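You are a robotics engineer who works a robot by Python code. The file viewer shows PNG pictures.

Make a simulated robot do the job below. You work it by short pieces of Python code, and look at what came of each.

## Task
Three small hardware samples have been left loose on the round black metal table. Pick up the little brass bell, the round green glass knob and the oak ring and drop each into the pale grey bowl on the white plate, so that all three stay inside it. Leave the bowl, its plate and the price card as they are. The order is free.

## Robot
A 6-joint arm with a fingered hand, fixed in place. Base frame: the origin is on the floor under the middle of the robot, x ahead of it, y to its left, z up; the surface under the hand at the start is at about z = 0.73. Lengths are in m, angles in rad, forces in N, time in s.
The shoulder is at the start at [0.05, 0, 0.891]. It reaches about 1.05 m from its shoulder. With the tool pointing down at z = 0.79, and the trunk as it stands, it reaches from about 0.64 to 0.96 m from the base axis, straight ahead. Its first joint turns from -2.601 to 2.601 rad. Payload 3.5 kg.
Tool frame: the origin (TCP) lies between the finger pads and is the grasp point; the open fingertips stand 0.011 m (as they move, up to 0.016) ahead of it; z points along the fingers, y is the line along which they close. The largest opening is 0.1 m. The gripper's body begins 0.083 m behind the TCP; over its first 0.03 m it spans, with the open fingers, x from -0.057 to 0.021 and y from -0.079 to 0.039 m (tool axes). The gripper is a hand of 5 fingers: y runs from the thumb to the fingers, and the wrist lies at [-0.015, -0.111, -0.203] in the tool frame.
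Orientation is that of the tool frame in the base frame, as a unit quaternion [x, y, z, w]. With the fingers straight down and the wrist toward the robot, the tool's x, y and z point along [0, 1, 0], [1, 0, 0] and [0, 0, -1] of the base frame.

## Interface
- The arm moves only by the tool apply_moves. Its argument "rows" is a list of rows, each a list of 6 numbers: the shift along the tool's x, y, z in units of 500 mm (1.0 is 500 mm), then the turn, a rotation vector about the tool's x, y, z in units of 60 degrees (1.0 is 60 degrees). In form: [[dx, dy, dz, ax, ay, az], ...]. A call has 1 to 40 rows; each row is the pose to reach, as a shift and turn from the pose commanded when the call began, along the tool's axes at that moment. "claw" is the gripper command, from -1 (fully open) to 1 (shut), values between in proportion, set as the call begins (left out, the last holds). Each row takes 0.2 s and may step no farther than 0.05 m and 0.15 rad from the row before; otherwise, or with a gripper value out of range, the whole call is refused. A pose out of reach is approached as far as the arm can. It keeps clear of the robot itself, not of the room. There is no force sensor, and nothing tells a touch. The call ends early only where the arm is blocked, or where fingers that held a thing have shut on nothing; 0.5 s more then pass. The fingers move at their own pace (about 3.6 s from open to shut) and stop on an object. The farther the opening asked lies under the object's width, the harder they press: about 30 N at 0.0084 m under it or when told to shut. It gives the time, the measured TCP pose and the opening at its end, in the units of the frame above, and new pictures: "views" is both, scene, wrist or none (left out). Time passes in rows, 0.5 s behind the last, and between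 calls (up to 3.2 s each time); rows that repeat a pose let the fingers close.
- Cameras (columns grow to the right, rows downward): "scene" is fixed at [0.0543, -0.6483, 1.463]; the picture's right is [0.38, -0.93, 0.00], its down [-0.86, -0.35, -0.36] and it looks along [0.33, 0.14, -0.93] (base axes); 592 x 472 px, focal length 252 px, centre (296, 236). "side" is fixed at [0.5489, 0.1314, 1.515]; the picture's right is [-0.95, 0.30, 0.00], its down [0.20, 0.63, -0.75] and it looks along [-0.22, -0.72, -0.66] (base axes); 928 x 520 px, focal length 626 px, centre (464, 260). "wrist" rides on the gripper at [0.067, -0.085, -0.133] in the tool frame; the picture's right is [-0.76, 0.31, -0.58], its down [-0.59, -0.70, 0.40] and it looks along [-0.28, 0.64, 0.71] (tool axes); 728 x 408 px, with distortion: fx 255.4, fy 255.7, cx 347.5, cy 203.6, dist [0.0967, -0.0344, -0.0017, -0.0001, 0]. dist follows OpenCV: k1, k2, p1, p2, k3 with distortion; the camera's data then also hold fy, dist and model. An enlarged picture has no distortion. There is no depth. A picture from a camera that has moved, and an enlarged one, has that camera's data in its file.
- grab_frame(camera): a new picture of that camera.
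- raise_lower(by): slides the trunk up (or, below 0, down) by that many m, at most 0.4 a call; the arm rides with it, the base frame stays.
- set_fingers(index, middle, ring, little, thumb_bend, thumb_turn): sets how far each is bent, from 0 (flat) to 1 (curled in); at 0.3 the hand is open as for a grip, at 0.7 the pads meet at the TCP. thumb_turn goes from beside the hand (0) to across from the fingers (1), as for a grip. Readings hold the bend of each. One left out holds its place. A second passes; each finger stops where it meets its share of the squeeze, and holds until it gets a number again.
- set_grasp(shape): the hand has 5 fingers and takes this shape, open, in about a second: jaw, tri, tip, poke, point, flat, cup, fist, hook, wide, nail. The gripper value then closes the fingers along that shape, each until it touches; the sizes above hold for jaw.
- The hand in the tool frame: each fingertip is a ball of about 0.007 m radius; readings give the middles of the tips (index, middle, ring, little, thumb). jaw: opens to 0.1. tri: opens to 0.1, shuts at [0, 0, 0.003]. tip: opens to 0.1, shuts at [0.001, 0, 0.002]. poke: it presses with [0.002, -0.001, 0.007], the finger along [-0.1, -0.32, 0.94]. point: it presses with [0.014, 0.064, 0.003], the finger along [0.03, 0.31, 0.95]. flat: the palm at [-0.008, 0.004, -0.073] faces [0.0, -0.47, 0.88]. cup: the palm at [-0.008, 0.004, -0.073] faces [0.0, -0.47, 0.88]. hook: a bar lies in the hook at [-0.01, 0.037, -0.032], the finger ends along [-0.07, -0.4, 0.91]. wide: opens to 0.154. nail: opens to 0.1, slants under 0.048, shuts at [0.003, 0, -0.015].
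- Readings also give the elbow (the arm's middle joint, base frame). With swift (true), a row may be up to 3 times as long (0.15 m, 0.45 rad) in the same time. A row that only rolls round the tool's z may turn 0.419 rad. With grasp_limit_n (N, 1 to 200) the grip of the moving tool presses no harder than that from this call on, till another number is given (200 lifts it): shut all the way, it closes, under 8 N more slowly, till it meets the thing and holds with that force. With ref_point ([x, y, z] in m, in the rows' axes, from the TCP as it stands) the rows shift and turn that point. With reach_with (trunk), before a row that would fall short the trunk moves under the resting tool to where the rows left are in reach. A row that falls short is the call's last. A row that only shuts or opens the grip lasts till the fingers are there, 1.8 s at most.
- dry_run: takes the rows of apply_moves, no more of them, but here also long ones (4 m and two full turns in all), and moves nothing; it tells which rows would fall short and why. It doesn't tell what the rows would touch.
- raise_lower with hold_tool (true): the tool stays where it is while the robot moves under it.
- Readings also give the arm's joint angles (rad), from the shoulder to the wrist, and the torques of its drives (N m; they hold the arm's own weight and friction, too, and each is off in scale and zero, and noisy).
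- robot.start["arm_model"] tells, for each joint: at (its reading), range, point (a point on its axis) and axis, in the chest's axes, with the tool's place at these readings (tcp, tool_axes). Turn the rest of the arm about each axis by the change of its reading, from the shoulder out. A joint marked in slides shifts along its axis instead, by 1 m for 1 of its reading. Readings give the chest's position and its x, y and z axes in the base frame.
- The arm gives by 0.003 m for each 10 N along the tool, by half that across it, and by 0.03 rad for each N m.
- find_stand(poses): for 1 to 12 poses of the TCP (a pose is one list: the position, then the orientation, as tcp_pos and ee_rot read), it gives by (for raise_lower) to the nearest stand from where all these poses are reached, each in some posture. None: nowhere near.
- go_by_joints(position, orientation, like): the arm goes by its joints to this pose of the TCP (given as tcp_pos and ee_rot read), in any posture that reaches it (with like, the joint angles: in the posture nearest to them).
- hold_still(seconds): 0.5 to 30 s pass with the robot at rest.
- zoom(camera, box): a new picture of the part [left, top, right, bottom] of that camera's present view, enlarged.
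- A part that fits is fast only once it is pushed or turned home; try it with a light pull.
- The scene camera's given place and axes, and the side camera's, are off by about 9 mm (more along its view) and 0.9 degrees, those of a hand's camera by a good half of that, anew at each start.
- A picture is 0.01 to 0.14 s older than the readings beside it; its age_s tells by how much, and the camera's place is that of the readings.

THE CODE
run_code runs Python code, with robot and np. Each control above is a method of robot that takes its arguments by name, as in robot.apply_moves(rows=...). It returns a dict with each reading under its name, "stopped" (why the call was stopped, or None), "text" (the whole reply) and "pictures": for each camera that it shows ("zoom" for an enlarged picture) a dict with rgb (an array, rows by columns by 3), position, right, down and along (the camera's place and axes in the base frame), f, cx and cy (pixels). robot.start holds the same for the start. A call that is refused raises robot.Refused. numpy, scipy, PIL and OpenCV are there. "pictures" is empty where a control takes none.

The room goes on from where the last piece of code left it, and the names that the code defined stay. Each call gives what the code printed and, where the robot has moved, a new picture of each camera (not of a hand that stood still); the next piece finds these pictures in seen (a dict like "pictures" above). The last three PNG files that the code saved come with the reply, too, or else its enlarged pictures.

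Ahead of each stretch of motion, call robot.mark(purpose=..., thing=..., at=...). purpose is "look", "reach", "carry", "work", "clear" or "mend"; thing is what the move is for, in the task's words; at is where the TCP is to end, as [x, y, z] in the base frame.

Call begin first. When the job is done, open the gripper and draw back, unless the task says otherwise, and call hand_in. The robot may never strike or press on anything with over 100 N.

Request:
begin()

```text
The code runs in /workdir/runs/start0.
clock: 0.0
tcp_pos: [0.3864, -0.484, 1.0316]
ee_rot: [0.707, 0.707, 0.001, 0.0]
width: 0.0997
shape: jaw
bend: [0.3, 0.3, 0.3, 0.3, 0.3, 0.98]
fingertips: [[0.0057, 0.0543, -0.0002], [-0.0105, 0.0573, 0.0041], [-0.0283, 0.0571, 0.0], [-0.0423, 0.0536, -0.0207], [-0.0002, -0.0575, 0.0027]]
joint angles: [1.147, 2.133, 0.0, 0.166, 0.597, -1.787, -0.911]
joint torques: [0.29, 22.38, -0.38, 17.43, 0.92, 0.66, -0.04]
elbow: [0.2397, -0.4205, 1.1796]
trunk travel left (down, up): [-0.386, 0.324]
chest position: [-0.0005, -0.0001, 0.891]
chest axes: [[1.0, 0.0, 0.0], [0.0, 1.0, 0.0005], [0.0, -0.0005, 1.0]]
at 0 s; pictures: scene, wrist, side
```

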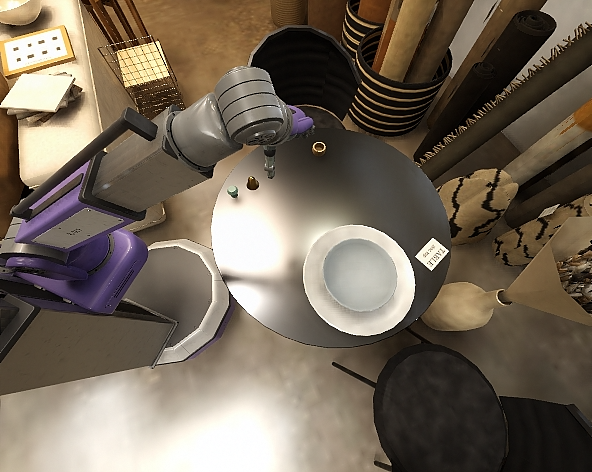

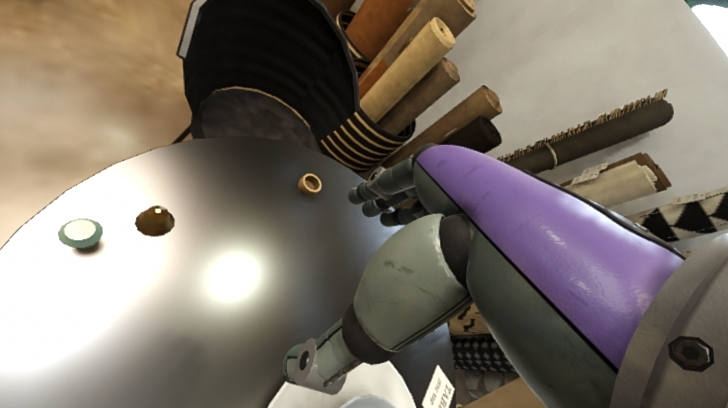

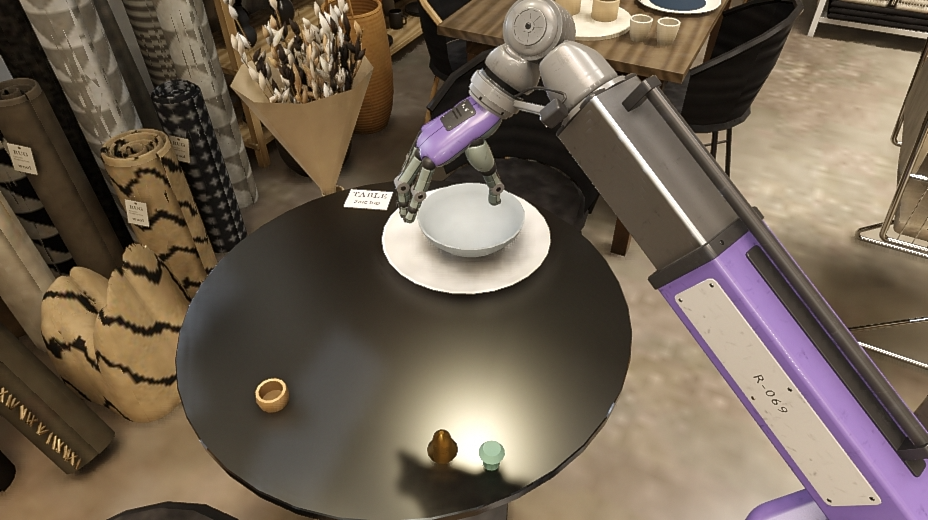

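```python
import numpy as np, json
from PIL import Image
print(robot.start.keys())
print(robot.start['arm_model'])
for k,p in robot.start['pictures'].items():
    print(k,{a:b for a,b in p.items() if a!='rgb'})
z1=robot.zoom(camera='side',box=[410,410,530,490])
z2=robot.zoom(camera='side',box=[230,365,320,425])
z3=robot.zoom(camera='scene',box=[210,155,290,215])
for i,z in enumerate([z1,z2,z3]):
    p=z['pictures']['zoom']
    print({a:b for a,b in p.items() if a!='rgb'},p['rgb'].shape)
    Image.fromarray(p['rgb']).save(f'z{i}.png')
```

```text
dict_keys(['stopped', 'text', 'clock', 'tcp_pos', 'ee_rot', 'width', 'shape', 'bend', 'fingertips', 'joint angles', 'joint torques', 'elbow', 'trunk travel left (down, up)', 'chest position', 'chest axes', 'pictures', 'arm_model'])
{'at': [1.14686, 2.13209, 0.0, 0.16598, 0.59603, -1.78809, -0.91106], 'range': [[-2.56563, 2.56563], [0.66323, 2.40855], [0.0, 0.0], [0.0, 0.33161], [-2.86234, 2.86234], [-2.00713, 2.00713], [-3.00197, 3.00197]], 'point': [[0.05, 0.0004, -0.1297], [0.05, 0.0005, 0.0003], [0.1754, -0.2772, 0.1921], [0.2402, -0.4207, 0.2912], [0.2402, -0.4207, 0.2912], [0.275, -0.4978, 0.3444], [0.3141, -0.4978, 0.2925]], 'axis': [[0.0, -0.0005, -1.0], [-0.9115, -0.4114, 0.0002], [0.0, 0.0, 0.0], [0.3483, -0.7713, 0.5327], [0.3483, -0.7713, 0.5327], [-0.6313, -0.6131, -0.4749], [0.6016, -0.0006, -0.7988]], 'slides': [False, False, False, True, False, False, False], 'tcp': [0.3861, -0.4829, 0.1414], 'tool_axes': [[0.0001, 1.0, -0.0007], [1.0, -0.0001, -0.0003], [-0.0003, -0.0007, -1.0]]}
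scene {'position': array([ 0.0543, -0.6483,  1.463 ]), 'right': array([ 0.3795, -0.9252,  0.    ]), 'down': array([-0.8633, -0.3542, -0.3594]), 'along': array([ 0.3325,  0.1364, -0.9332]), 'f': 251.7, 'cx': 296.0, 'cy': 236.0, 'age_s': 0.027}
wrist {'position': array([ 0.3016, -0.4174,  1.1654]), 'right': array([ 0.3082, -0.7563,  0.5771]), 'down': array([-0.7037, -0.5895, -0.3967]), 'along': array([ 0.6401, -0.2839, -0.7139]), 'f': 255.4, 'cx': 347.5, 'cy': 203.6, 'fy': 255.7, 'dist': array([ 0.0967, -0.0344, -0.0017, -0.0001,  0.    ]), 'model': 'radial', 'age_s': 0.041}
side {'position': array([0.5489, 0.1314, 1.515 ]), 'right': array([-0.9546,  0.2979,  0.    ]), 'down': array([ 0.1967,  0.6304, -0.7509]), 'along': array([-0.2237, -0.7169, -0.6604]), 'f': 625.5, 'cx': 464.0, 'cy': 260.0, 'age_s': 0.032}
{'position': array([0.5489, 0.1314, 1.515 ]), 'right': array([-0.9546,  0.2979,  0.    ]), 'down': array([ 0.1967,  0.6304, -0.7509]), 'along': array([-0.2237, -0.7169, -0.6604]), 'f': 4065.6, 'cx': 425.0, 'cy': -975.0, 'age_s': 0.032} (520, 928, 3)
{'position': array([0.5489, 0.1314, 1.515 ]), 'right': array([-0.9546,  0.2979,  0.    ]), 'down': array([ 0.1967,  0.6304, -0.7509]), 'along': array([-0.2237, -0.7169, -0.6604]), 'f': 5420.8, 'cx': 2102.0, 'cy': -910.0, 'age_s': 0.032} (520, 928, 3)
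{'position': array([ 0.0543, -0.6483,  1.463 ]), 'right': array([ 0.3795, -0.9252,  0.    ]), 'down': array([-0.8633, -0.3542, -0.3594]), 'along': array([ 0.3325,  0.1364, -0.9332]), 'f': 1862.6, 'cx': 636.4, 'cy': 613.4, 'age_s': 0.027} (472, 592, 3)
at 0 s; pictures: z0.png, z1.png, z2.png
```

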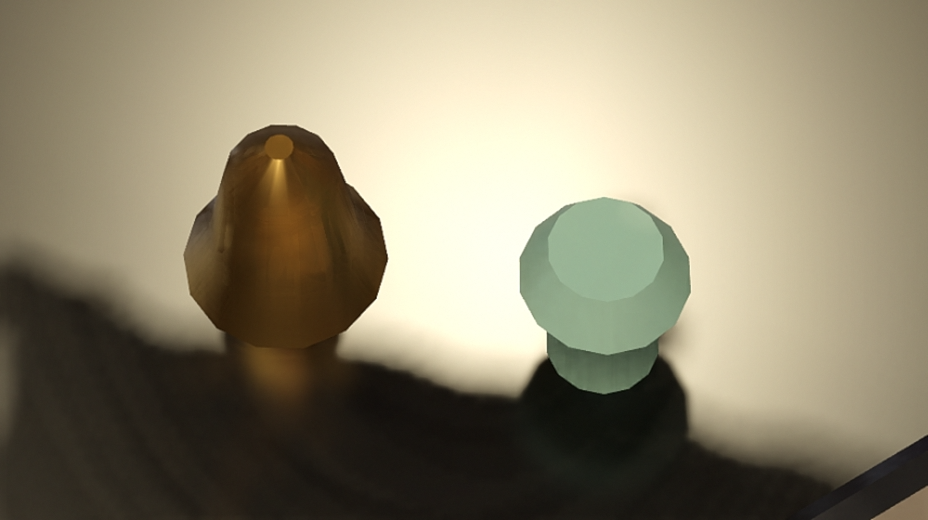

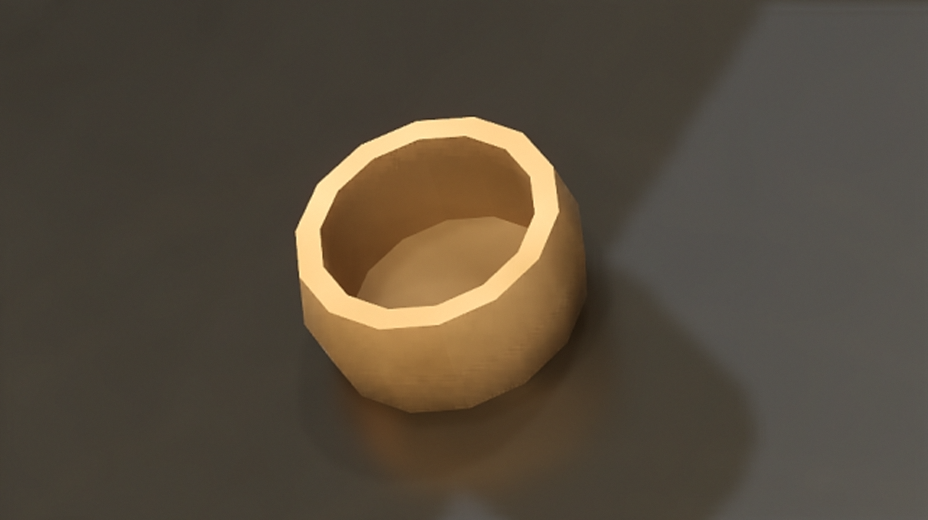

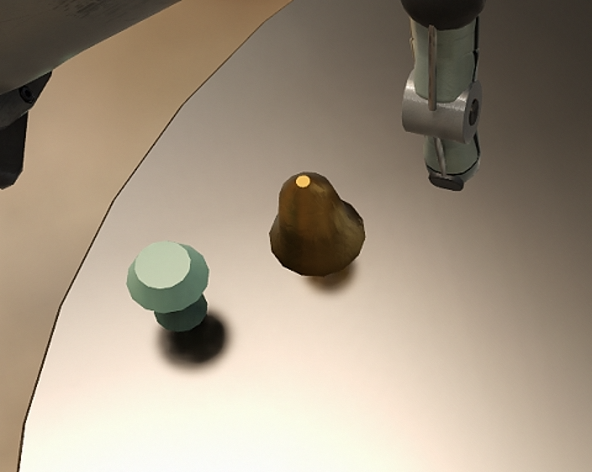

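```python
z4=robot.zoom(camera='scene',box=[295,130,345,170])
z5=robot.zoom(camera='wrist',box=[40,180,200,270])
z6=robot.zoom(camera='wrist',box=[270,160,350,210])
for i,z in enumerate([z4,z5,z6]):
    p=z['pictures']['zoom']
    print({a:b for a,b in p.items() if a!='rgb'},p['rgb'].shape)
    Image.fromarray(p['rgb']).save(f'z{i+3}.png')
```

```text
{'position': array([ 0.0543, -0.6483,  1.463 ]), 'right': array([ 0.3795, -0.9252,  0.    ]), 'down': array([-0.8633, -0.3542, -0.3594]), 'along': array([ 0.3325,  0.1364, -0.9332]), 'f': 2970.1, 'cx': 12.8, 'cy': 1250.8, 'age_s': 0.027} (472, 592, 3)
{'position': array([ 0.3016, -0.4174,  1.1654]), 'right': array([ 0.3082, -0.7563,  0.5771]), 'down': array([-0.7037, -0.5895, -0.3967]), 'along': array([ 0.6401, -0.2839, -0.7139]), 'f': 1196.2, 'cx': 1373.7, 'cy': 106.5, 'age_s': 0.041} (409, 728, 3)
{'position': array([ 0.3016, -0.4174,  1.1654]), 'right': array([ 0.3082, -0.7563,  0.5771]), 'down': array([-0.7037, -0.5895, -0.3967]), 'along': array([ 0.6401, -0.2839, -0.7139]), 'f': 2098.8, 'cx': 669.4, 'cy': 356.3, 'age_s': 0.041} (409, 728, 3)
at 0 s; pictures: z3.png, z4.png, z5.png
```

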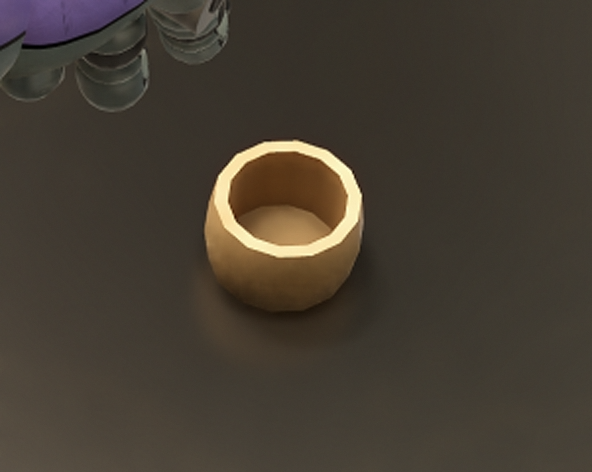

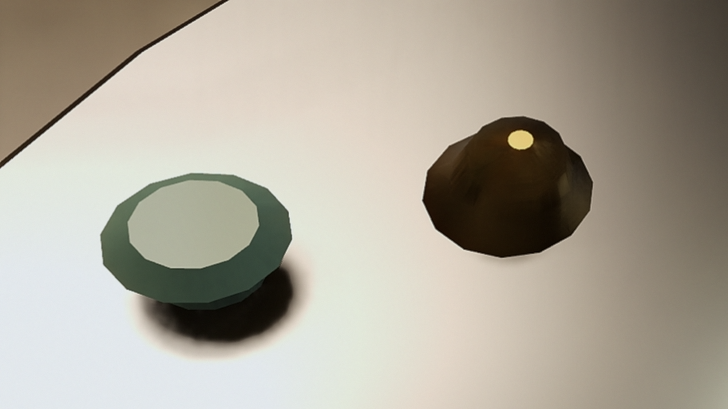

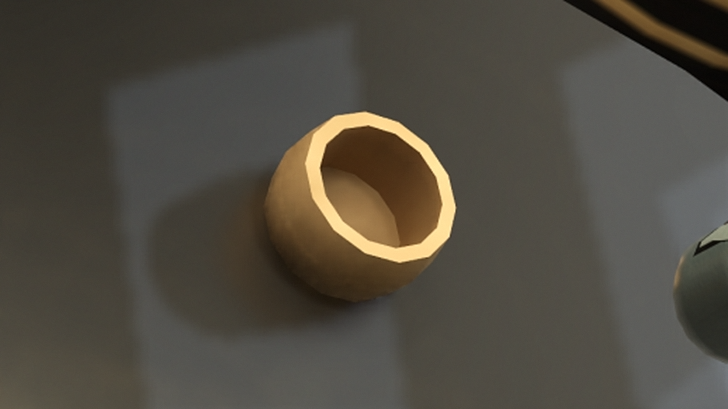

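```python
Z=[z['pictures']['zoom'] for z in [z1,z2,z3,z4,z5,z6]]
def ray(p,u,v):
    if p.get('dist') is not None:
        import cv2
        K=np.array([[p['f'],0,p['cx']],[0,p['fy'],p['cy']],[0,0,1]])
        x,y=cv2.undistortPoints(np.array([[[u,v]]],float),K,np.array(p['dist']))[0,0]
    else:
        x=(u-p['cx'])/p['f'];y=(v-p['cy'])/p['f']
    d=np.array(p['along'])+x*np.array(p['right'])+y*np.array(p['down'])
    return np.array(p['position']),d/np.linalg.norm(d)
def tri(rs):
    A=np.zeros((3,3));b=np.zeros(3)
    for o,d in rs:
        M=np.eye(3)-np.outer(d,d);A+=M;b+=M@o
    X=np.linalg.solve(A,b)
    return X,[np.round((np.eye(3)-np.outer(d,d))@(o-X),4) for o,d in rs]
def onz(r,z):
    o,d=r;return o+d*(z-o[2])/d[2]
def proj(p,X):
    v=np.array(X)-p['position'];z=v@p['along']
    return np.array([p['cx']+p['f']*(v@p['right'])/z,p['cy']+p['f']*(v@p['down'])/z])
np.set_printoptions(precision=4,suppress=True)
obs={'bell':[(0,279,147),(2,303,181),(4,520.5,140)],
     'knob':[(0,606,249),(2,162.5,264),(4,193,224)],
     'ring':[(1,427,222),(3,288,198.5),(5,381,187)]}
for k,o in obs.items():
    rs=[ray(Z[i],u,v) for i,u,v in o]
    print(k,tri(rs))
    for a in range(3):
        for b in range(a): print('  ',a,b,tri([rs[a],rs[b]])[0])
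z7=robot.zoom(camera='side',box=[370,150,570,300])
z8=robot.zoom(camera='scene',box=[290,215,460,345])
for i,z in enumerate([z7,z8]):
    p=z['pictures']['zoom'];Z.append(p)
    Image.fromarray(p['rgb']).save(f'z{i+6}.png')
```

```text
bell (array([ 0.434 , -0.3374,  0.778 ]), [array([ 0.0002, -0.001 ,  0.0006]), array([-0.0037, -0.0002, -0.0021]), array([0.0036, 0.0012, 0.0015])])
   1 0 [ 0.4321 -0.3386  0.7761]
   2 0 [ 0.4356 -0.3365  0.7827]
   2 1 [ 0.4442 -0.3294  0.7545]
knob (array([ 0.3763, -0.298 ,  0.7723]), [array([-0.0006, -0.0008,  0.0006]), array([-0.0038,  0.0002, -0.0017]), array([0.0044, 0.0006, 0.0011])])
   1 0 [ 0.3738 -0.2988  0.771 ]
   2 0 [ 0.3782 -0.2976  0.7766]
   2 1 [ 0.3849 -0.2874  0.7464]
ring (array([ 0.6508, -0.4922,  0.7568]), [array([ 0.002 , -0.0027,  0.0025]), array([-0.0036, -0.0011, -0.0032]), array([0.0016, 0.0038, 0.0007])])
   1 0 [ 0.6503 -0.495   0.7551]
   2 0 [ 0.6507 -0.4893  0.7626]
   2 1 [ 0.6596 -0.4905  0.744 ]
at 0 s; pictures: z6.png, z7.png
```

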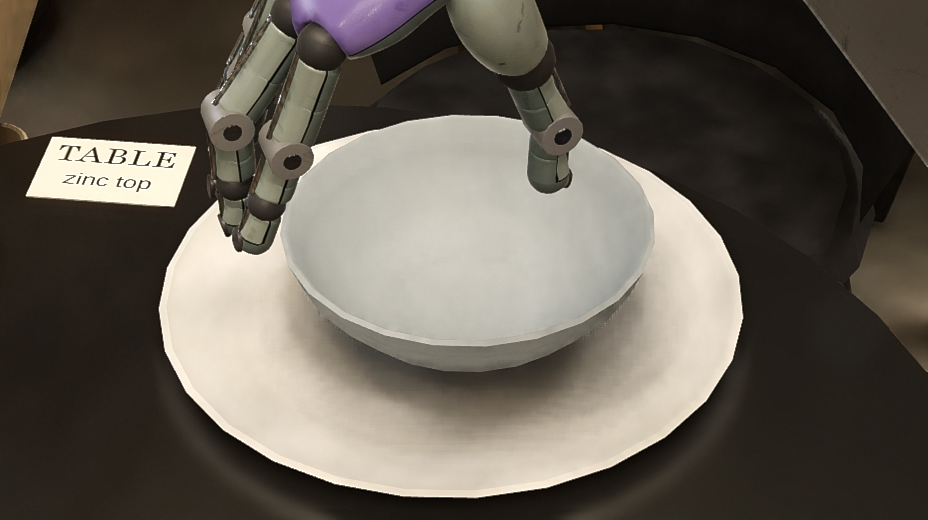

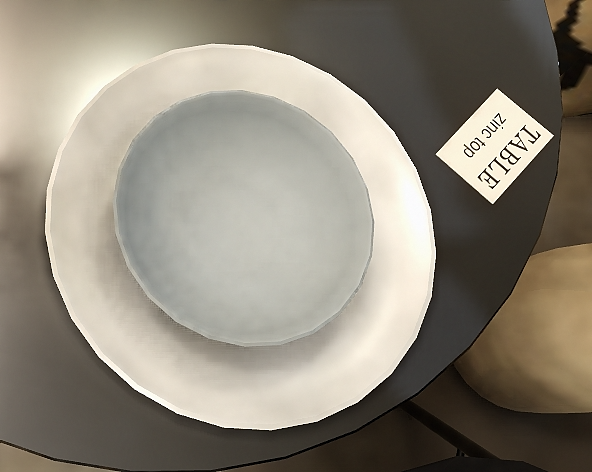

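```python
from scipy.spatial.transform import Rotation as Rot
from PIL import ImageDraw
st=robot.start
R0=Rot.from_quat(st['ee_rot']).as_matrix();p0=np.array(st['tcp_pos'])
tips=[p0+R0@np.array(t) for t in st['fingertips']]
print(np.array(tips))
za=robot.zoom(camera='side',box=[385,160,515,230])['pictures']['zoom']
zb=robot.zoom(camera='scene',box=[245,115,335,187])['pictures']['zoom']
def draw(p,pts,name,r=0.007):
    im=Image.fromarray(p['rgb']).copy();d=ImageDraw.Draw(im)
    for X in pts:
        u,v=proj(p,X);rr=r*p['f']/((np.array(X)-p['position'])@p['along'])
        d.ellipse([u-rr,v-rr,u+rr,v+rr],outline=(255,0,0))
        d.point([u,v],fill=(255,0,0))
    im.save(name)
zc=robot.zoom(camera='wrist',box=[250,150,500,400])['pictures']['zoom']
draw(za,tips,'a.png');draw(zb,tips,'b.png');draw(zc,tips,'c.png')
for (u,v),(a,b) in zip([(53,137),(196,147),(176,207),(26,196)],[(554,136),(493,204),(436,154),(498,89)]):
    print(tri([ray(Z[6],u,v),ray(Z[7],a,b)]))
```

```text
[[ 0.4407 -0.4783  1.0319]
 [ 0.4437 -0.4945  1.0276]
 [ 0.4435 -0.5123  1.0316]
 [ 0.44   -0.5263  1.0523]
 [ 0.3289 -0.4842  1.0288]]
(array([ 0.4459, -0.9907,  0.742 ]), [array([ 0.004 , -0.0027,  0.0034]), array([-0.004 ,  0.0027, -0.0034])])
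(array([ 0.3646, -0.9525,  0.744 ]), [array([ 0.0037, -0.0025,  0.0026]), array([-0.0037,  0.0025, -0.0026])])
(array([ 0.3893, -0.8985,  0.7429]), [array([ 0.0032, -0.0021,  0.0022]), array([-0.0032,  0.0021, -0.0022])])
(array([ 0.4715, -0.9376,  0.7403]), [array([ 0.0038, -0.0025,  0.0032]), array([-0.0038,  0.0025, -0.0032])])
at 0 s; pictures: a.png, b.png, c.png
```

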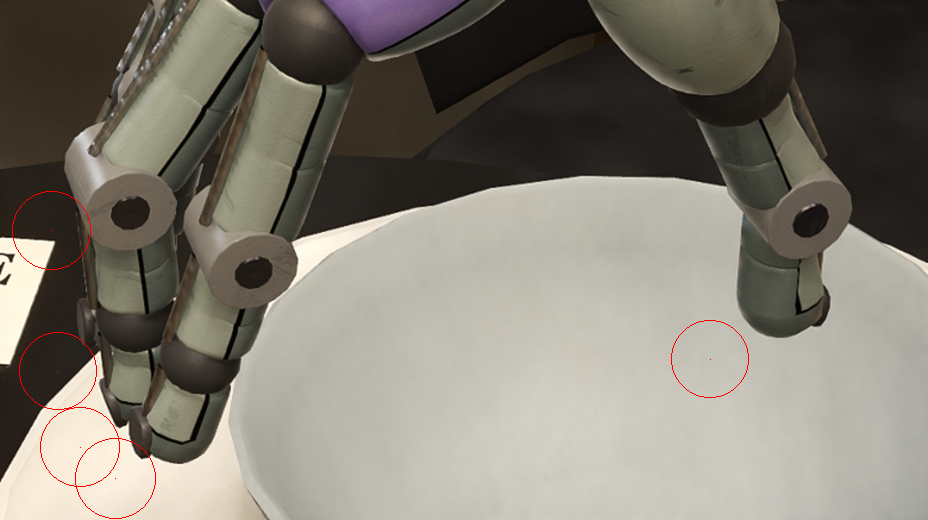

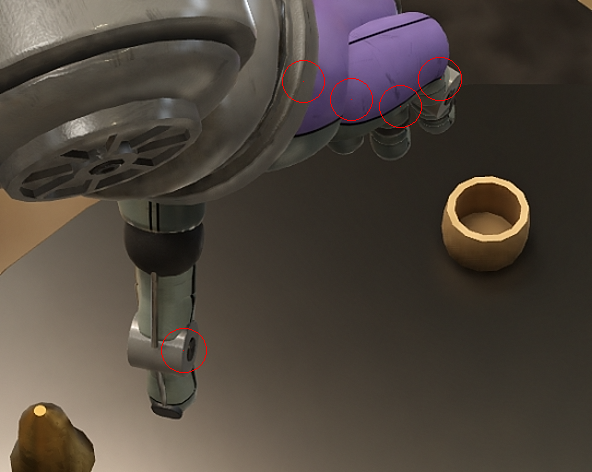

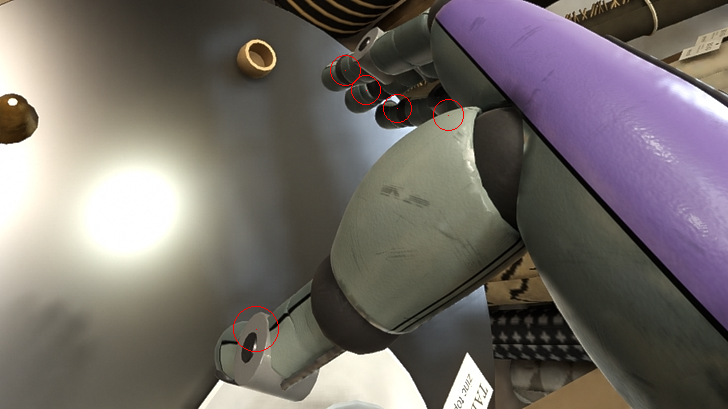

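```python
zd=robot.zoom(camera='wrist',box=[335,165,435,235])['pictures']['zoom']
ze=robot.zoom(camera='wrist',box=[260,310,400,408])['pictures']['zoom']
zf=robot.zoom(camera='wrist',box=[380,338,500,408])['pictures']['zoom']
draw(zd,tips,'a.png');draw(ze,tips,'b.png');draw(zf,tips,'c.png')
```

```text
at 0 s; pictures: a.png, b.png, c.png
```

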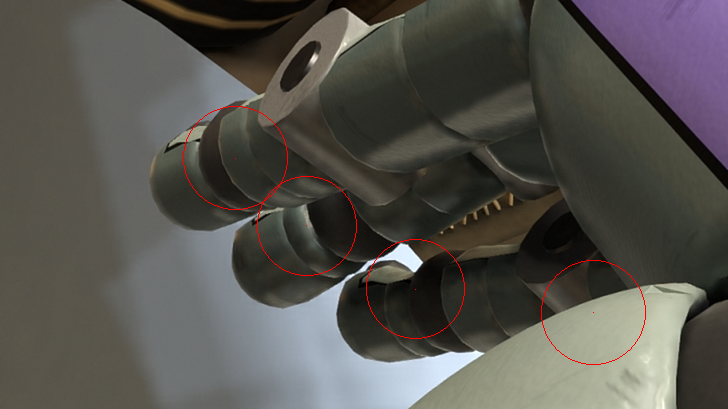

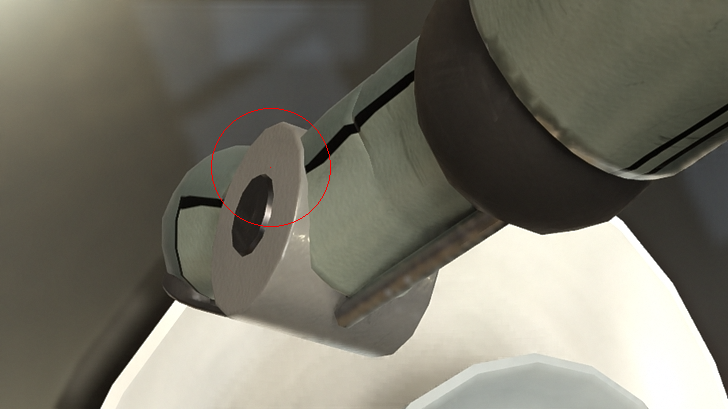

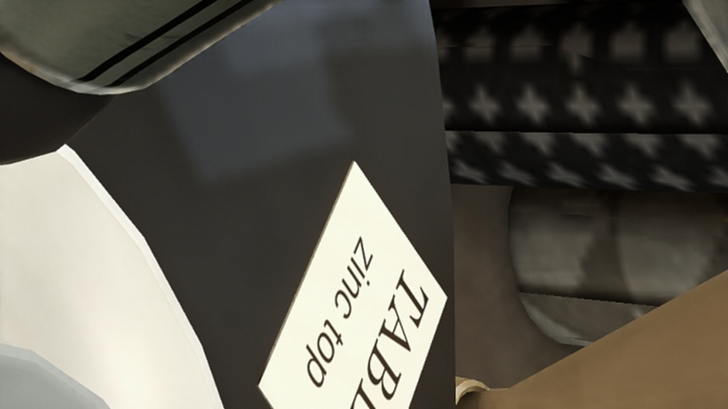

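```python
from scipy.optimize import least_squares
def corr(p,c):
    # c: shift (cam axes) + rotvec (cam axes)
    B=np.array([p['right'],p['down'],p['along']]).T
    B2=B@Rot.from_rotvec(c[3:]).as_matrix()
    q=dict(p);q['position']=np.array(p['position'])+B@c[:3]
    q['right'],q['down'],q['along']=B2.T
    return q
cams=['side','scene','wrist']
known=[('side',za,tips[4],(778,298)),('side',za,tips[0],(180,424)),
 ('scene',zb,tips[4],(171,394)),('scene',zb,tips[1],(345,134)),('scene',zb,tips[2],(391,141)),
 ('wrist',zd,tips[0],(201,180)),('wrist',zd,tips[1],(283,258)),('wrist',zd,tips[2],(387,313)),('wrist',ze,tips[4],(224,218))]
free={'bell':[('side',Z[0],(279,147)),('scene',Z[2],(303,181)),('wrist',Z[4],(520.5,140))],
 'knob':[('side',Z[0],(606,249)),('scene',Z[2],(162.5,264)),('wrist',Z[4],(193,224))],
 'ring':[('side',Z[1],(427,222)),('scene',Z[3],(288,198.5)),('wrist',Z[5],(381,187))],
 'c_tl':[('side',Z[6],(53,137)),('scene',Z[7],(554,136)),('wrist',zf,(447,297))],
 'c_tr':[('side',Z[6],(196,147)),('scene',Z[7],(493,204))],
 'c_br':[('side',Z[6],(176,207)),('scene',Z[7],(436,154)),('wrist',zf,(259,386))],
 'c_bl':[('side',Z[6],(26,196)),('scene',Z[7],(498,89)),('wrist',zf,(354,161))]}
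names=list(free)
X0=[tri([ray(p,*uv) for c,p,uv in free[n]])[0] for n in names]
def res(x,verbose=False):
    C={c:x[6*i:6*i+6] for i,c in enumerate(cams)}
    P=x[18:].reshape(-1,3);r=[]
    for c in cams:
        s=0.55 if c=='wrist' else 1
        r+=list(C[c]/(s*np.array([.006,.006,.01,.01,.01,.01])))
    for c,p,X,uv in known:
        q=corr(p,C[c]);e=(proj(q,X)-uv)/q['f']*((X-q['position'])@q['along'])
        r+=list(e/0.001)
        if verbose:print('k',c,e)
    for n,X in zip(names,P):
        for c,p,uv in free[n]:
            q=corr(p,C[c]);e=(proj(q,X)-uv)/q['f']*((X-q['position'])@q['along'])
            r+=list(e/0.0006)
            if verbose:print(n,c,e)
    zc_=P[3:7,2];r+=list((zc_-zc_.mean())/0.001)
    return np.array(r)
sol=least_squares(res,np.r_[np.zeros(18),np.ravel(X0)])
res(sol.x,True)
C={c:sol.x[6*i:6*i+6] for i,c in enumerate(cams)}
print(C)
cov=np.linalg.inv(sol.jac.T@sol.jac);sd=np.sqrt(np.diag(cov))
P=dict(zip(names,sol.x[18:].reshape(-1,3)))
for i,n in enumerate(names):print(n,P[n],sd[18+3*i:21+3*i])
```

```text
k side [0.     0.0005]
k side [-0.0002 -0.0004]
k scene [ 0.0001 -0.0014]
k scene [-0.0009  0.0002]
k scene [0.0004 0.0005]
k wrist [0.0003 0.0007]
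k wrist [-0.0008 -0.0007]
k wrist [0.0002 0.0005]
k wrist [ 0.0007 -0.0003]
bell side [-0. -0.]
bell scene [0.0001 0.    ]
bell wrist [-0.0001 -0.0001]
knob side [ 0. -0.]
knob scene [0.0001 0.0001]
knob wrist [-0.     -0.0002]
ring side [0. 0.]
ring scene [-0.     -0.0001]
ring wrist [0.     0.0001]
c_tl side [0.0001 0.    ]
c_tl scene [ 0.0001 -0.0001]
c_tl wrist [ 0. -0.]
c_tr side [0.0002 0.0002]
c_tr scene [ 0.0002 -0.0001]
c_br side [-0.0004 -0.0001]
c_br scene [-0.0001  0.0003]
c_br wrist [-0.0002  0.0001]
c_bl side [ 0.0001 -0.0001]
c_bl scene [-0.0001 -0.    ]
c_bl wrist [ 0.0003 -0.0001]
{'side': array([-0.0052,  0.0015,  0.0075, -0.0103, -0.0084,  0.001 ]), 'scene': array([-0.0003, -0.0126,  0.0064,  0.0028,  0.0082, -0.0049]), 'wrist': array([ 0.0041, -0.0031,  0.0032,  0.0036,  0.0016,  0.0021])}
bell [ 0.4479 -0.336   0.7728] [0.0013 0.0014 0.0025]
knob [ 0.3896 -0.2965  0.7673] [0.0013 0.0016 0.0025]
ring [ 0.6663 -0.4915  0.7524] [0.0024 0.0015 0.0029]
c_tl [ 0.4668 -0.9933  0.7297] [0.0024 0.0048 0.0041]
c_tr [ 0.385  -0.9555  0.7301] [0.0021 0.0044 0.0041]
c_br [ 0.4096 -0.9002  0.7304] [0.0019 0.0039 0.0038]
c_bl [ 0.492  -0.9387  0.7294] [0.0023 0.0042 0.0039]
at 0 s; pictures: none, as the robot has not moved
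```

```python
S0=corr(Z[0],C['side']);S1=corr(Z[1],C['side']);N2=corr(Z[2],C['scene']);N3=corr(Z[3],C['scene'])
W4=corr(Z[4],C['wrist']);W5=corr(Z[5],C['wrist']);S6=corr(Z[6],C['side']);N7=corr(Z[7],C['scene'])
def fitcirc(obs,c0,r0,fixxy=False):
    def f(x):
        out=[]
        for p,pts in obs:
            for u,v in pts:
                X=onz(ray(p,u,v),x[2]);out.append(np.hypot(*(X[:2]-x[:2]))-x[3])
        if fixxy: out+=list(10*(x[:2]-c0[:2]))
        return np.array(out)
    s=least_squares(f,np.r_[c0,r0]);return s.x,np.abs(s.fun).max()
print('bell base',fitcirc([(S0,[(184,258),(191,294),(220,330),(305,348),(347,329),(378,297),(388,258),(379,219),(196,217)]),(N2,[(269,237),(283,266),(320,276),(357,256),(365,234)]),(W4,[(423,200),(436,229),(464,250),(502,257),(541,251),(572,236),(593,184),(583,158),(428,171)])],P['bell'],0.02))
print('knob wide',fitcirc([(S0,[(520,258),(520,293),(537,326),(568,347),(607,355),(646,347),(677,323),(690,291),(689,255)]),(N2,[(126,277),(132,296),(148,309),(170,312),(190,306),(205,292),(209,272)]),(W4,[(101,237),(104,266),(132,292),(175,304),(222,303),(263,288),(292,235),(289,207)])],P['knob'],0.02))
print('knob top',fitcirc([(S0,[(548,240),(549,263),(580,294),(606,301),(632,295),(663,260),(662,237),(604,197)]),(N2,[(135,263),(163,288),(190,265),(165,241)])],P['knob'],0.02))
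print('knob foot',fitcirc([(S0,[(547,355),(558,375),(579,389),(604,394),(629,388),(649,374),(658,355)]),(N2,[(154,315),(164,328),(178,332),(192,329),(203,320),(207,308)])],P['knob'],0.01,True))
print('ring top',fitcirc([(S1,[(296,232),(317,184),(361,145),(417,121),(475,117),(523,132),(553,167),(559,212),(539,261),(495,301),(438,325),(379,329),(329,312),(300,277)]),(N3,[(214,198),(288,141),(362,199),(288,257)])],P['ring'],0.02))
print('ring foot',fitcirc([(S1,[(360,395),(412,412),(470,407),(524,384),(567,343)])],P['ring'],0.02,True))
print('bowl rim',fitcirc([(S6,[(281,235),(290,272),(318,306),(370,333),(433,345),(500,345),(564,331),(615,303),(646,268),(655,232),(640,180),(500,116),(410,120),(350,140)]),(N7,[(115,205),(122,248),(150,300),(205,338),(250,346),(300,338),(345,305),(374,230),(360,175),(320,122),(240,91),(175,102),(135,140)])],np.array([.3,-.8,.8]),0.1))
print('plate rim',fitcirc([(S6,[(160,315),(182,390),(264,460),(400,496),(475,497),(610,470),(700,411),(743,315),(725,240),(690,203),(185,232)]),(N7,[(45,215),(60,150),(110,80),(215,44),(300,62),(380,125),(436,245),(425,315),(370,395),(260,430),(170,408),(75,320)])],np.array([.3,-.8,.75]),0.15))
```

```text
bell base (array([ 0.4477, -0.336 ,  0.7308,  0.0219]), np.float64(0.000500451181345056))
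knob wide (array([ 0.3897, -0.2969,  0.7572,  0.0181]), np.float64(0.0014295907622851843))
knob top (array([ 0.3896, -0.2967,  0.7675,  0.0119]), np.float64(0.00032758777946372))
knob foot (array([ 0.3896, -0.2965,  0.7312,  0.0121]), np.float64(0.0004840280201025126))
ring top (array([ 0.6661, -0.4916,  0.7525,  0.022 ]), np.float64(0.0006034361486217422))
ring foot (array([ 0.6663, -0.4915,  0.7287,  0.022 ]), np.float64(0.0002353078864903574))
bowl rim (array([ 0.2759, -0.7491,  0.7982,  0.1002]), np.float64(0.002373733645776116))
plate rim (array([ 0.2825, -0.757 ,  0.745 ,  0.1604]), np.float64(0.005623363174172835))
at 0 s; pictures: none, as the robot has not moved
```

```python
from scipy.spatial.transform import Slerp
def Ryaw(deg):
    t=np.radians(deg);y=np.array([np.cos(t),np.sin(t),0]);z=np.array([0,0,-1.]);return np.array([np.cross(y,z),y,z]).T
cmd={'p':p0.copy(),'R':R0.copy()}
def torows(poses):
    return [list(map(float,np.r_[cmd['R'].T@(p-cmd['p'])/0.5,Rot.from_matrix(cmd['R'].T@R).as_rotvec()/np.radians(60)])) for p,R in poses]
def bez(ctrl,n=400):
    from math import comb
    c=np.array(ctrl,float);k=len(c)-1;t=np.linspace(0,1,n)[:,None]
    return sum(comb(k,i)*t**i*(1-t)**(k-i)*c[i] for i in range(k+1))
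def path(ctrl,R1,vmax=0.042,ramp=3,rot_span=(0,1)):
    pts=bez([cmd['p']]+list(ctrl));s=np.r_[0,np.cumsum(np.linalg.norm(np.diff(pts,axis=0),axis=1))];L=s[-1]
    sl=Slerp([0,1],Rot.from_matrix([cmd['R'],R1]))
    for n in range(2,41):
        i=np.arange(n);w=np.minimum(1,np.minimum(i+0.7,n-1-i+0.7)/ramp);u=np.cumsum(w)/w.sum()
        q=np.clip((u-rot_span[0])/(rot_span[1]-rot_span[0]),0,1);q=np.clip(0.5*q+0.5*q*q*(3-2*q),0,1)
        ang=Rot.from_matrix(cmd['R'].T@R1).magnitude()
        if np.diff(np.r_[0,u]).max()*L<=vmax and np.diff(np.r_[0,q]).max()*ang<=0.135:break
    return [(np.array([np.interp(a*L,s,pts[:,k]) for k in range(3)]),sl(b).as_matrix()) for a,b in zip(u,q)]
def go(poses,**kw):
    r=robot.apply_moves(rows=torows(poses),**kw)
    cmd['p'],cmd['R']=poses[-1][0].copy(),poses[-1][1].copy()
    Rm=Rot.from_quat(r['ee_rot']).as_matrix()
    print('t',r['clock'],'stopped',r['stopped'],'tcp',r['tcp_pos'],'err',np.array(r['tcp_pos'])-cmd['p'],'roterr',Rot.from_matrix(cmd['R'].T@Rm).as_rotvec(),'width',r['width'])
    return r
bell=np.array([0.4478,-0.336]);knob=np.array([0.3896,-0.2966]);ring=np.array([0.6662,-0.4915]);bowl=np.array([0.276,-0.749])
key=[(np.r_[bell,0.83],Ryaw(38)),(np.r_[bell,0.756],Ryaw(38)),(np.r_[bell,0.87],Ryaw(38)),(np.r_[bowl,0.87],Ryaw(10)),(np.r_[bowl,0.785],Ryaw(10)),(np.r_[bowl,0.87],Ryaw(10)),
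 (np.r_[knob,0.84],Ryaw(65)),(np.r_[knob,0.762],Ryaw(65)),(np.r_[knob,0.87],Ryaw(65)),(np.r_[bowl,0.87],Ryaw(10)),(np.r_[ring,0.83],Ryaw(10)),(np.r_[ring,0.749],Ryaw(10))]
print(robot.dry_run(rows=torows(key))['text'])
for p,R in key:
    w=p+R@np.array([-0.015,-0.111,-0.203]);print(w,np.linalg.norm(w-[0.05,0,0.891])-0.4798)
```

```text
would fall short: row 1, 2, 3, 4, 5, 6, 7, 8, 9, 10, 11 (row 1: the arm would meet the robot's body; short by 0.257 m and 0.663 rad; another posture of the arm reaches the last pose; with reach_with the robot looks for a place from which the rows are in reach)
fingertips at the last pose, as now bent (base frame): [[0.719, -0.476, 0.749], [0.723, -0.492, 0.745], [0.726, -0.509, 0.749], [0.725, -0.525, 0.77], [0.608, -0.502, 0.746]]
[ 0.3696 -0.4162  1.033 ] 0.0637754066752545
[ 0.3696 -0.4162  0.959 ] 0.049288104895742646
[ 0.3696 -0.4162  1.073 ] 0.07556854677067215
[ 0.1693 -0.783   1.073 ] 0.3329220077964785
[ 0.1693 -0.783   0.988 ] 0.31819878568625615
[ 0.1693 -0.783   1.073 ] 0.3329220077964785
[ 0.3563 -0.4035  1.043 ] 0.04912150706105556
[ 0.3563 -0.4035  0.965 ] 0.03218628949585978
[ 0.3563 -0.4035  1.073 ] 0.05851028285900162
[ 0.1693 -0.783   1.073 ] 0.3329220077964785
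[ 0.5595 -0.5255  1.033 ] 0.2658170993453197
[ 0.5595 -0.5255  0.952 ] 0.25470790250080255
at 0 s; pictures: scene, wrist, side
```

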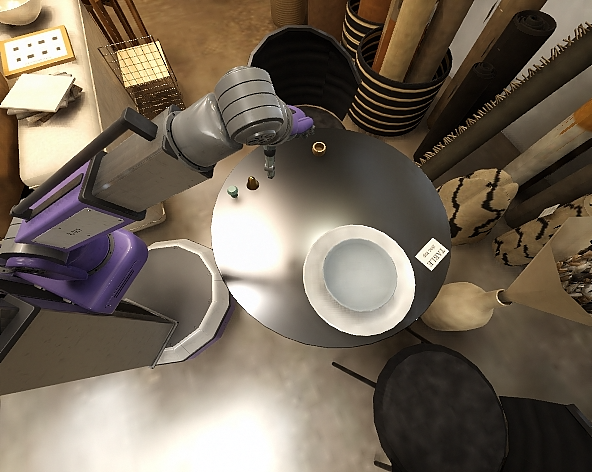

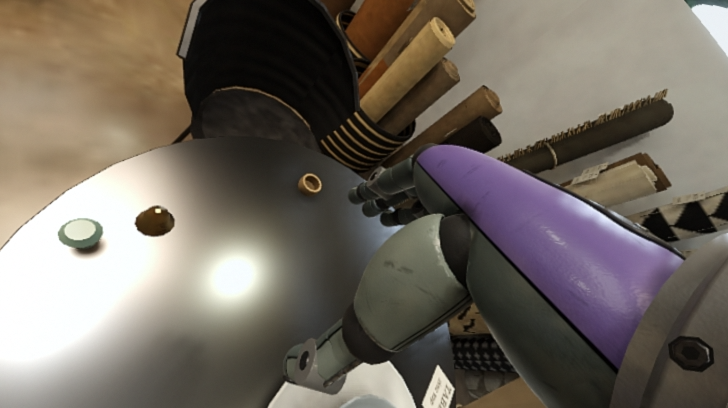

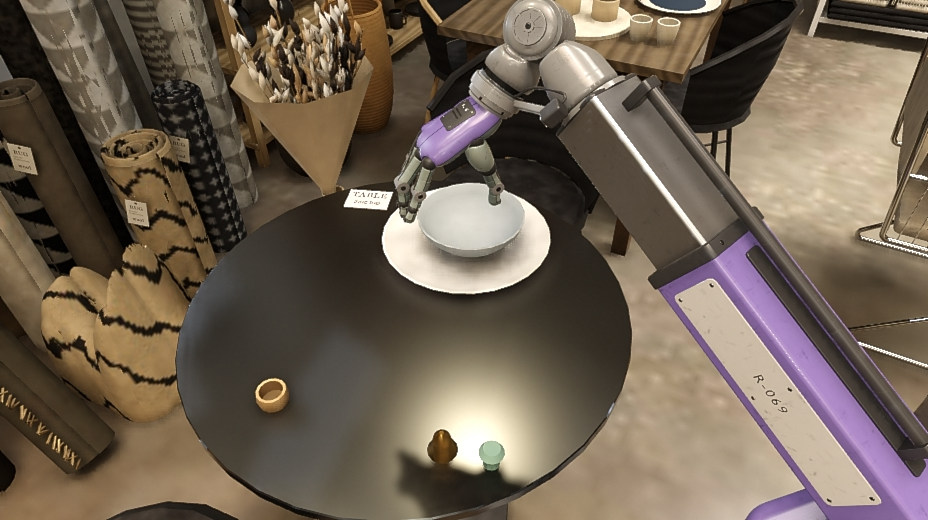

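```python
def dr(poses):
    t=robot.dry_run(rows=torows(poses))['text']
    return t.split('\nfingertips')[0]
for nm,xy,z in [('bell',bell,0.756),('knob',knob,0.762),('bowl',bowl,0.79),('ring',ring,0.749)]:
    for yaw in [-170,-150,-135,-120,-90,-60,-30,0,15,25,45,60]:
        R=Ryaw(yaw);p=np.r_[xy,z];w=p+R@np.array([-0.015,-0.111,-0.203]);d=w-[0.05,0,0.891]
        print(nm,yaw,round(np.linalg.norm(d)-0.4798,3),round(np.arccos(d@R@[0,0.6016,0.7988]/np.linalg.norm(d)),2),dr([(p,R)])[:230])
```

```text
of the arm reaches the last pose; with reach_with the robot looks for a place from which the rows are in re
bell -90 -0.031 1.39 would fall short: row 1 (row 1: joint 3 at its end (1 is at the shoulder); short by 0.153 m and 0.75 rad; the last pose is in reach with the trunk moved by -0.15 m; with reach_with the robot looks for a place from which the rows a
bell -60 -0.062 1.14 would fall short: row 1 (row 1: joint 3 at its end (1 is at the shoulder); short by 0.142 m and 0.471 rad; the last pose is in reach with the trunk moved by -0.2 m; with reach_with the robot looks for a place from which the rows a
bell -30 -0.059 1.11 would fall short: row 1 (row 1: joint 3 at its end (1 is at the shoulder); short by 0.114 m and 0.192 rad; the last pose is in reach with the trunk moved by -0.2 m; with reach_with the robot looks for a place from which the rows a
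bell 0 -0.021 1.31 would fall short: row 1 (row 1: joint 3 at its end (1 is at the shoulder); short by 0.055 m and 0.0 rad; the last pose is in reach with the trunk moved by -0.1 m; with reach_with the robot looks for a place from which the rows are
bell 15 0.005 1.45 would fall short: row 1 (row 1: the arm would meet the robot's body; short by 0.31 m and 0.262 rad; another posture of the arm reaches the last pose; with reach_with the robot looks for a place from which the rows are in reach)
bell 25 0.024 1.55 would fall short: row 1 (row 1: the arm would meet the robot's body; short by 0.317 m and 0.419 rad; the last pose is in reach with the trunk moved by 0.05 m; with reach_with the robot looks for a place from which the rows are in 
bell 45 0.063 1.75 would fall short: row 1 (row 1: the arm would meet the robot's body; short by 0.318 m and 0.785 rad; the last pose is in reach with the trunk moved by 0.1 m; with reach_with the robot looks for a place from which the rows are in r
bell 60 0.09 1.89 would fall short: row 1 (row 1: the arm would meet the robot's body; short by 0.318 m and 1.047 rad; the last pose is in reach with the trunk moved by 0.05 m; with reach_with the robot looks for a place from which the rows are in 
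knob -170 0.043 2.17 would fall short: row 1 (row 1: joint 3 at its end (1 is at the shoulder); short by 0.199 m and 1.78 rad; the last pose is in reach with the trunk moved by 0.1 m; with reach_with the robot looks for a place from which the rows are
knob -150 0.011 2.02 would fall short: row 1 (row 1: joint 3 at its end (1 is at the shoulder); short by 0.201 m and 1.588 rad; the last pose is in reach with the trunk moved by 0.05 m; with reach_with the robot looks for a place from which the rows a
knob -135 -0.017 1.89 would fall short: row 1 (row 1: joint 3 at its end (1 is at the shoulder); short by 0.2 m and 1.431 rad; the last pose is in reach with the trunk moved by 0.25 m; with reach_with the robot looks for a place from which the rows are
knob -120 -0.045 1.74 would fall short: row 1 (row 1: joint 3 at its end (1 is at the shoulder); short by 0.197 m and 1.257 rad; the last pose is in reach with the trunk moved by -0.15 m; with reach_with the robot looks for a place from which the rows 
knob -90 -0.099 1.43 would fall short: row 1 (row 1: joint 3 at its end (1 is at the shoulder); short by 0.191 m and 0.908 rad; the last pose is in reach with the trunk moved by -0.25 m; with reach_with the robot looks for a place from which the rows 
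knob -60 -0.13 1.19 would fall short: row 1 (row 1: joint 3 at its end (1 is at the shoulder); short by 0.181 m and 0.576 rad; the last pose is in reach with the trunk moved by -0.3 m; with reach_with the robot looks for a place from which the rows a
knob -30 -0.125 1.16 would fall short: row 1 (row 1: joint 3 at its end (1 is at the shoulder); short by 0.162 m and 0.262 rad; the last pose is in reach with the trunk moved by -0.3 m; with reach_with the robot looks for a place from which the rows a
knob 0 -0.086 1.37 would fall short: row 1 (row 1: joint 3 at its end (1 is at the shoulder); short by 0.13 m and 0.0 rad; the last pose is in reach with the trunk moved by -0.25 m; with reach_with the robot looks for a place from which the rows are
knob 15 -0.059 1.51 would fall short: row 1 (row 1: the arm would meet the robot's body; short by 0.325 m and 0.262 rad; no clear posture reaches the last pose from here; with reach_with the robot looks for a place from which the rows are in reach)
knob 25 -0.04 1.61 would fall short: row 1 (row 1: the arm would meet the robot's body; short by 0.327 m and 0.419 rad; the last pose is in reach with the trunk moved by 0.3 m; with reach_with the robot looks for a place from which the rows are in r
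knob 45 -0.002 1.8 would fall short: row 1 (row 1: the arm would meet the robot's body; short by 0.328 m and 0.785 rad; the last pose is in reach with the trunk moved by 0.2 m; with reach_with the robot looks for a place from which the rows are in r
knob 60 0.024 1.93 would fall short: row 1 (row 1: the arm would meet the robot's body; short by 0.328 m and 1.047 rad; the last pose is in reach with the trunk moved by 0.05 m; with reach_with the robot looks for a place from which the rows are in 
bowl -170 0.315 1.83 every row is in reach
bowl -150 0.277 1.62 every row is in reach
bowl -135 0.25 1.47 every row is in reach
bowl -120 0.227 1.32 every row is in reach
bowl -90 0.2 1.11 every row is in reach
bowl -60 0.207 1.1 every row is in reach
bowl -30 0.244 1.3 every row is in reach
bowl 0 0.3 1.59 would fall short: row 1 (row 1: the arm would meet the robot's body; short by 0.373 m and 0.0 rad; the last pose is in reach with the trunk moved by 0.05 m; with reach_with the robot looks for a place from which the rows are in re
bowl 15 0.328 1.74 would fall short: row 1 (row 1: the arm would meet the robot's body; short by 0.375 m and 0.262 rad; the last pose is in reach with the trunk moved by 0.1 m; with reach_with the robot looks for a place from which the rows are in r
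bowl 25 0.347 1.83 would fall short: row 1 (row 1: the arm would meet the robot's body; short by 0.375 m and 0.436 rad; no clear posture reaches the last pose from here; it does with the tool turned by [-0.471, -0.227, 0.0] rad about the base axes; 
bowl 45 0.379 2.02 would fall short: row 1 (row 1: the arm would meet the robot's body; short by 0.375 m and 0.785 rad; no clear posture reaches the last pose from here; it does with the tool turned by [-0.524, 0.0, 0.0] rad about the base axes; wit
bowl 60 0.398 2.14 would fall short: row 1 (row 1: the arm would meet the robot's body; short by 0.375 m and 1.065 rad; no clear posture reaches the last pose from here; with reach_with the robot looks for a place from which the rows are in reach)
ring -170 0.378 2.09 would fall short: row 1 (row 1: joint 3, 5 at its end (1 is at the shoulder); short by 0.033 m and 0.244 rad; no clear posture reaches the last pose from here; it does with the tool turned by [-0.297, -0.436, 0.0] rad about the ba
ring -150 0.344 1.93 would fall short: row 1 (row 1: joint 3 at its end (1 is at the shoulder); short by 0.005 m and 0.035 rad; no clear posture reaches the last pose from here; it does with the tool turned by [-0.14, -0.506, 0.0] rad about the base a
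ring -135 0.316 1.78 every row is in reach
ring -120 0.287 1.63 every row is in reach
ring -90 0.234 1.32 every row is in reach
ring -60 0.203 1.07 every row is in reach
ring -30 0.204 1.03 every row is in reach
ring 0 0.238 1.21 every row is in reach
ring 15 0.264 1.35 every row is in reach
ring 25 0.282 1.45 every row is in reach
ring 45 0.321 1.65 would fall short: row 1 (row 1: the arm would meet the robot's body; short by 0.396 m and 0.768 rad; the last pose is in reach with the trunk moved by 0.05 m; with reach_with the robot looks for a place from which the rows are in 
ring 60 0.349 1.8 would fall short: row 1 (row 1: the arm would meet the robot's body; short by 0.397 m and 1.065 rad; no clear posture reaches the last pose from here; it does with the tool turned by [-0.262, -0.454, 0.0] rad about the base axes;
at 0 s; pictures: scene, wrist, side
```

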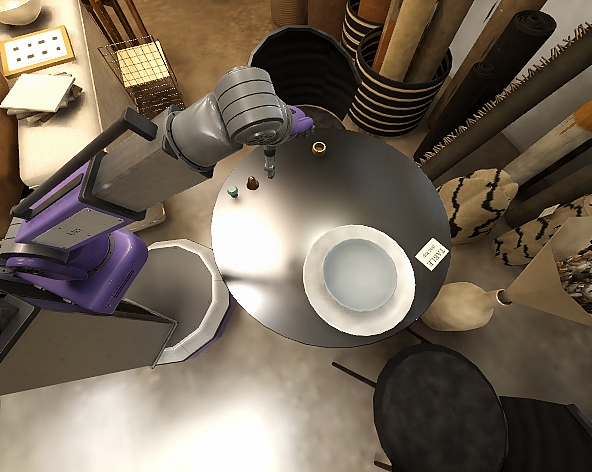

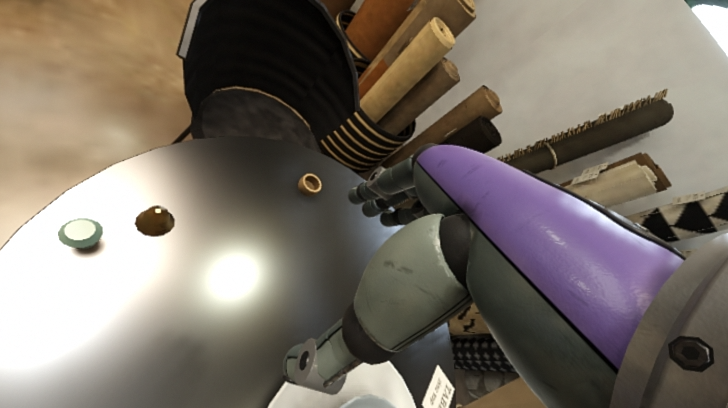

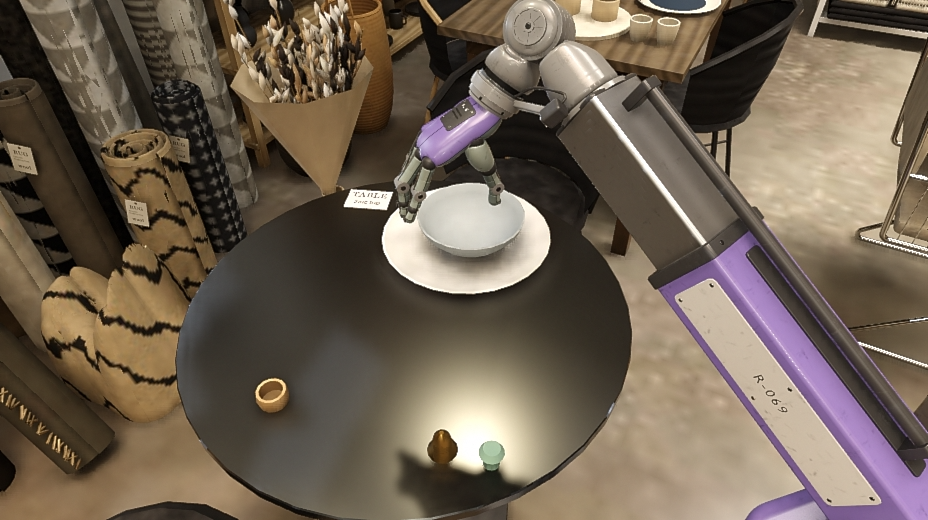

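```python
def geo(p,R,tr):
    sh=np.array([0.05,0,0.891+tr]);w=p+R@np.array([-0.015,-0.111,-0.203]);d=w-sh;L=np.linalg.norm(d);d/=L
    c=p+R@np.array([0.067,-0.085,-0.133])-w
    return np.array([L-0.4798,np.arccos(d@R@[0,0.6016,0.7988]),c@d,np.linalg.norm(c-(c@d)*d)])
print('start',geo(p0,R0,0))
print('ok?',geo(np.r_[knob,.762],Ryaw(60),0.05),geo(np.r_[bell,.756],Ryaw(45),0.1),geo(np.r_[ring,.749],Ryaw(25),0))
for tr in [0.15,0.2,0.25,0.3]:
    print('trunk',tr)
    for nm,xy,zs,yaw in [('bell',bell,(0.756,0.87),25),('knob',knob,(0.762,0.85),50),('bowl',bowl,(0.78,0.87),-10),('ring',ring,(0.749,0.85),-10)]:
        print('  ',nm,[geo(np.r_[xy,z],Ryaw(yaw),tr) for z in zs])
def pq(p,R):return list(map(float,np.r_[p,Rot.from_matrix(R).as_quat()]))
ps=[pq(np.r_[xy,z],Ryaw(yaw)) for xy,zs,yaw in [(bell,(0.756,0.87),25),(knob,(0.762,0.85),45),(bowl,(0.78,0.87),-10),(ring,(0.749,0.85),-10)] for z in zs]
print(robot.find_stand(poses=ps)['text'])
```

```text
start [ 0.1667  1.7874 -0.0914  0.0628]
ok? [ 0.0192  1.8517 -0.0888  0.0664] [ 0.0593  1.5985 -0.0803  0.0765] [ 0.2823  1.4452 -0.075   0.0817]
trunk 0.15
   bell [array([ 0.0262,  1.3106, -0.0622,  0.0919]), array([ 0.0206,  1.4925, -0.0788,  0.078 ])]
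   knob [array([ 0.0072,  1.5943, -0.0739,  0.0827]), array([ 0.0013,  1.7415, -0.0876,  0.068 ])]
   bowl [array([ 0.2756,  1.3142, -0.0637,  0.0908]), array([ 0.2741,  1.4112, -0.0722,  0.0842])]
   ring [array([ 0.2269,  0.9331, -0.0153,  0.1098]), array([ 0.2213,  1.0644, -0.0255,  0.1079])]
trunk 0.2
   bell [array([ 0.0367,  1.2351, -0.0541,  0.0968]), array([ 0.0199,  1.4119, -0.0719,  0.0844])]
   knob [array([ 0.0174,  1.5134, -0.0654,  0.0896]), array([ 0.0027,  1.6575, -0.0801,  0.0767])]
   bowl [array([ 0.2811,  1.2615, -0.0587,  0.0941]), array([ 0.2736,  1.3571, -0.0676,  0.0879])]
   ring [array([ 0.2349,  0.8703, -0.0102,  0.1104]), array([ 0.2223,  0.9989, -0.0205,  0.109 ])]
trunk 0.25
   bell [array([ 0.0517,  1.1645, -0.046 ,  0.1009]), array([ 0.0242,  1.3324, -0.0644,  0.0903])]
   knob [array([ 0.0324,  1.4368, -0.0566,  0.0954]), array([ 0.0092,  1.5746, -0.0719,  0.0844])]
   bowl [array([ 0.2898,  1.2101, -0.0535,  0.0972]), array([ 0.2765,  1.3036, -0.0627,  0.0914])]
   ring [array([ 0.2463,  0.81  , -0.0052,  0.1108]), array([ 0.2267,  0.9343, -0.0154,  0.1098])]
trunk 0.3
   bell [array([ 0.0708,  1.0995, -0.038 ,  0.1042]), array([ 0.0333,  1.2558, -0.0564,  0.0955])]
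   knob [array([ 0.0516,  1.3654, -0.048 ,  0.1   ]), array([ 0.0206,  1.4946, -0.0633,  0.0911])]
   bowl [array([ 0.3016,  1.1607, -0.0482,  0.0999]), array([ 0.2826,  1.2511, -0.0577,  0.0947])]
   ring [array([ 0.2609,  0.7527, -0.0004,  0.1109]), array([ 0.2347,  0.8716, -0.0103,  0.1104])]
by: None
at 0 s; pictures: scene, wrist, side
```

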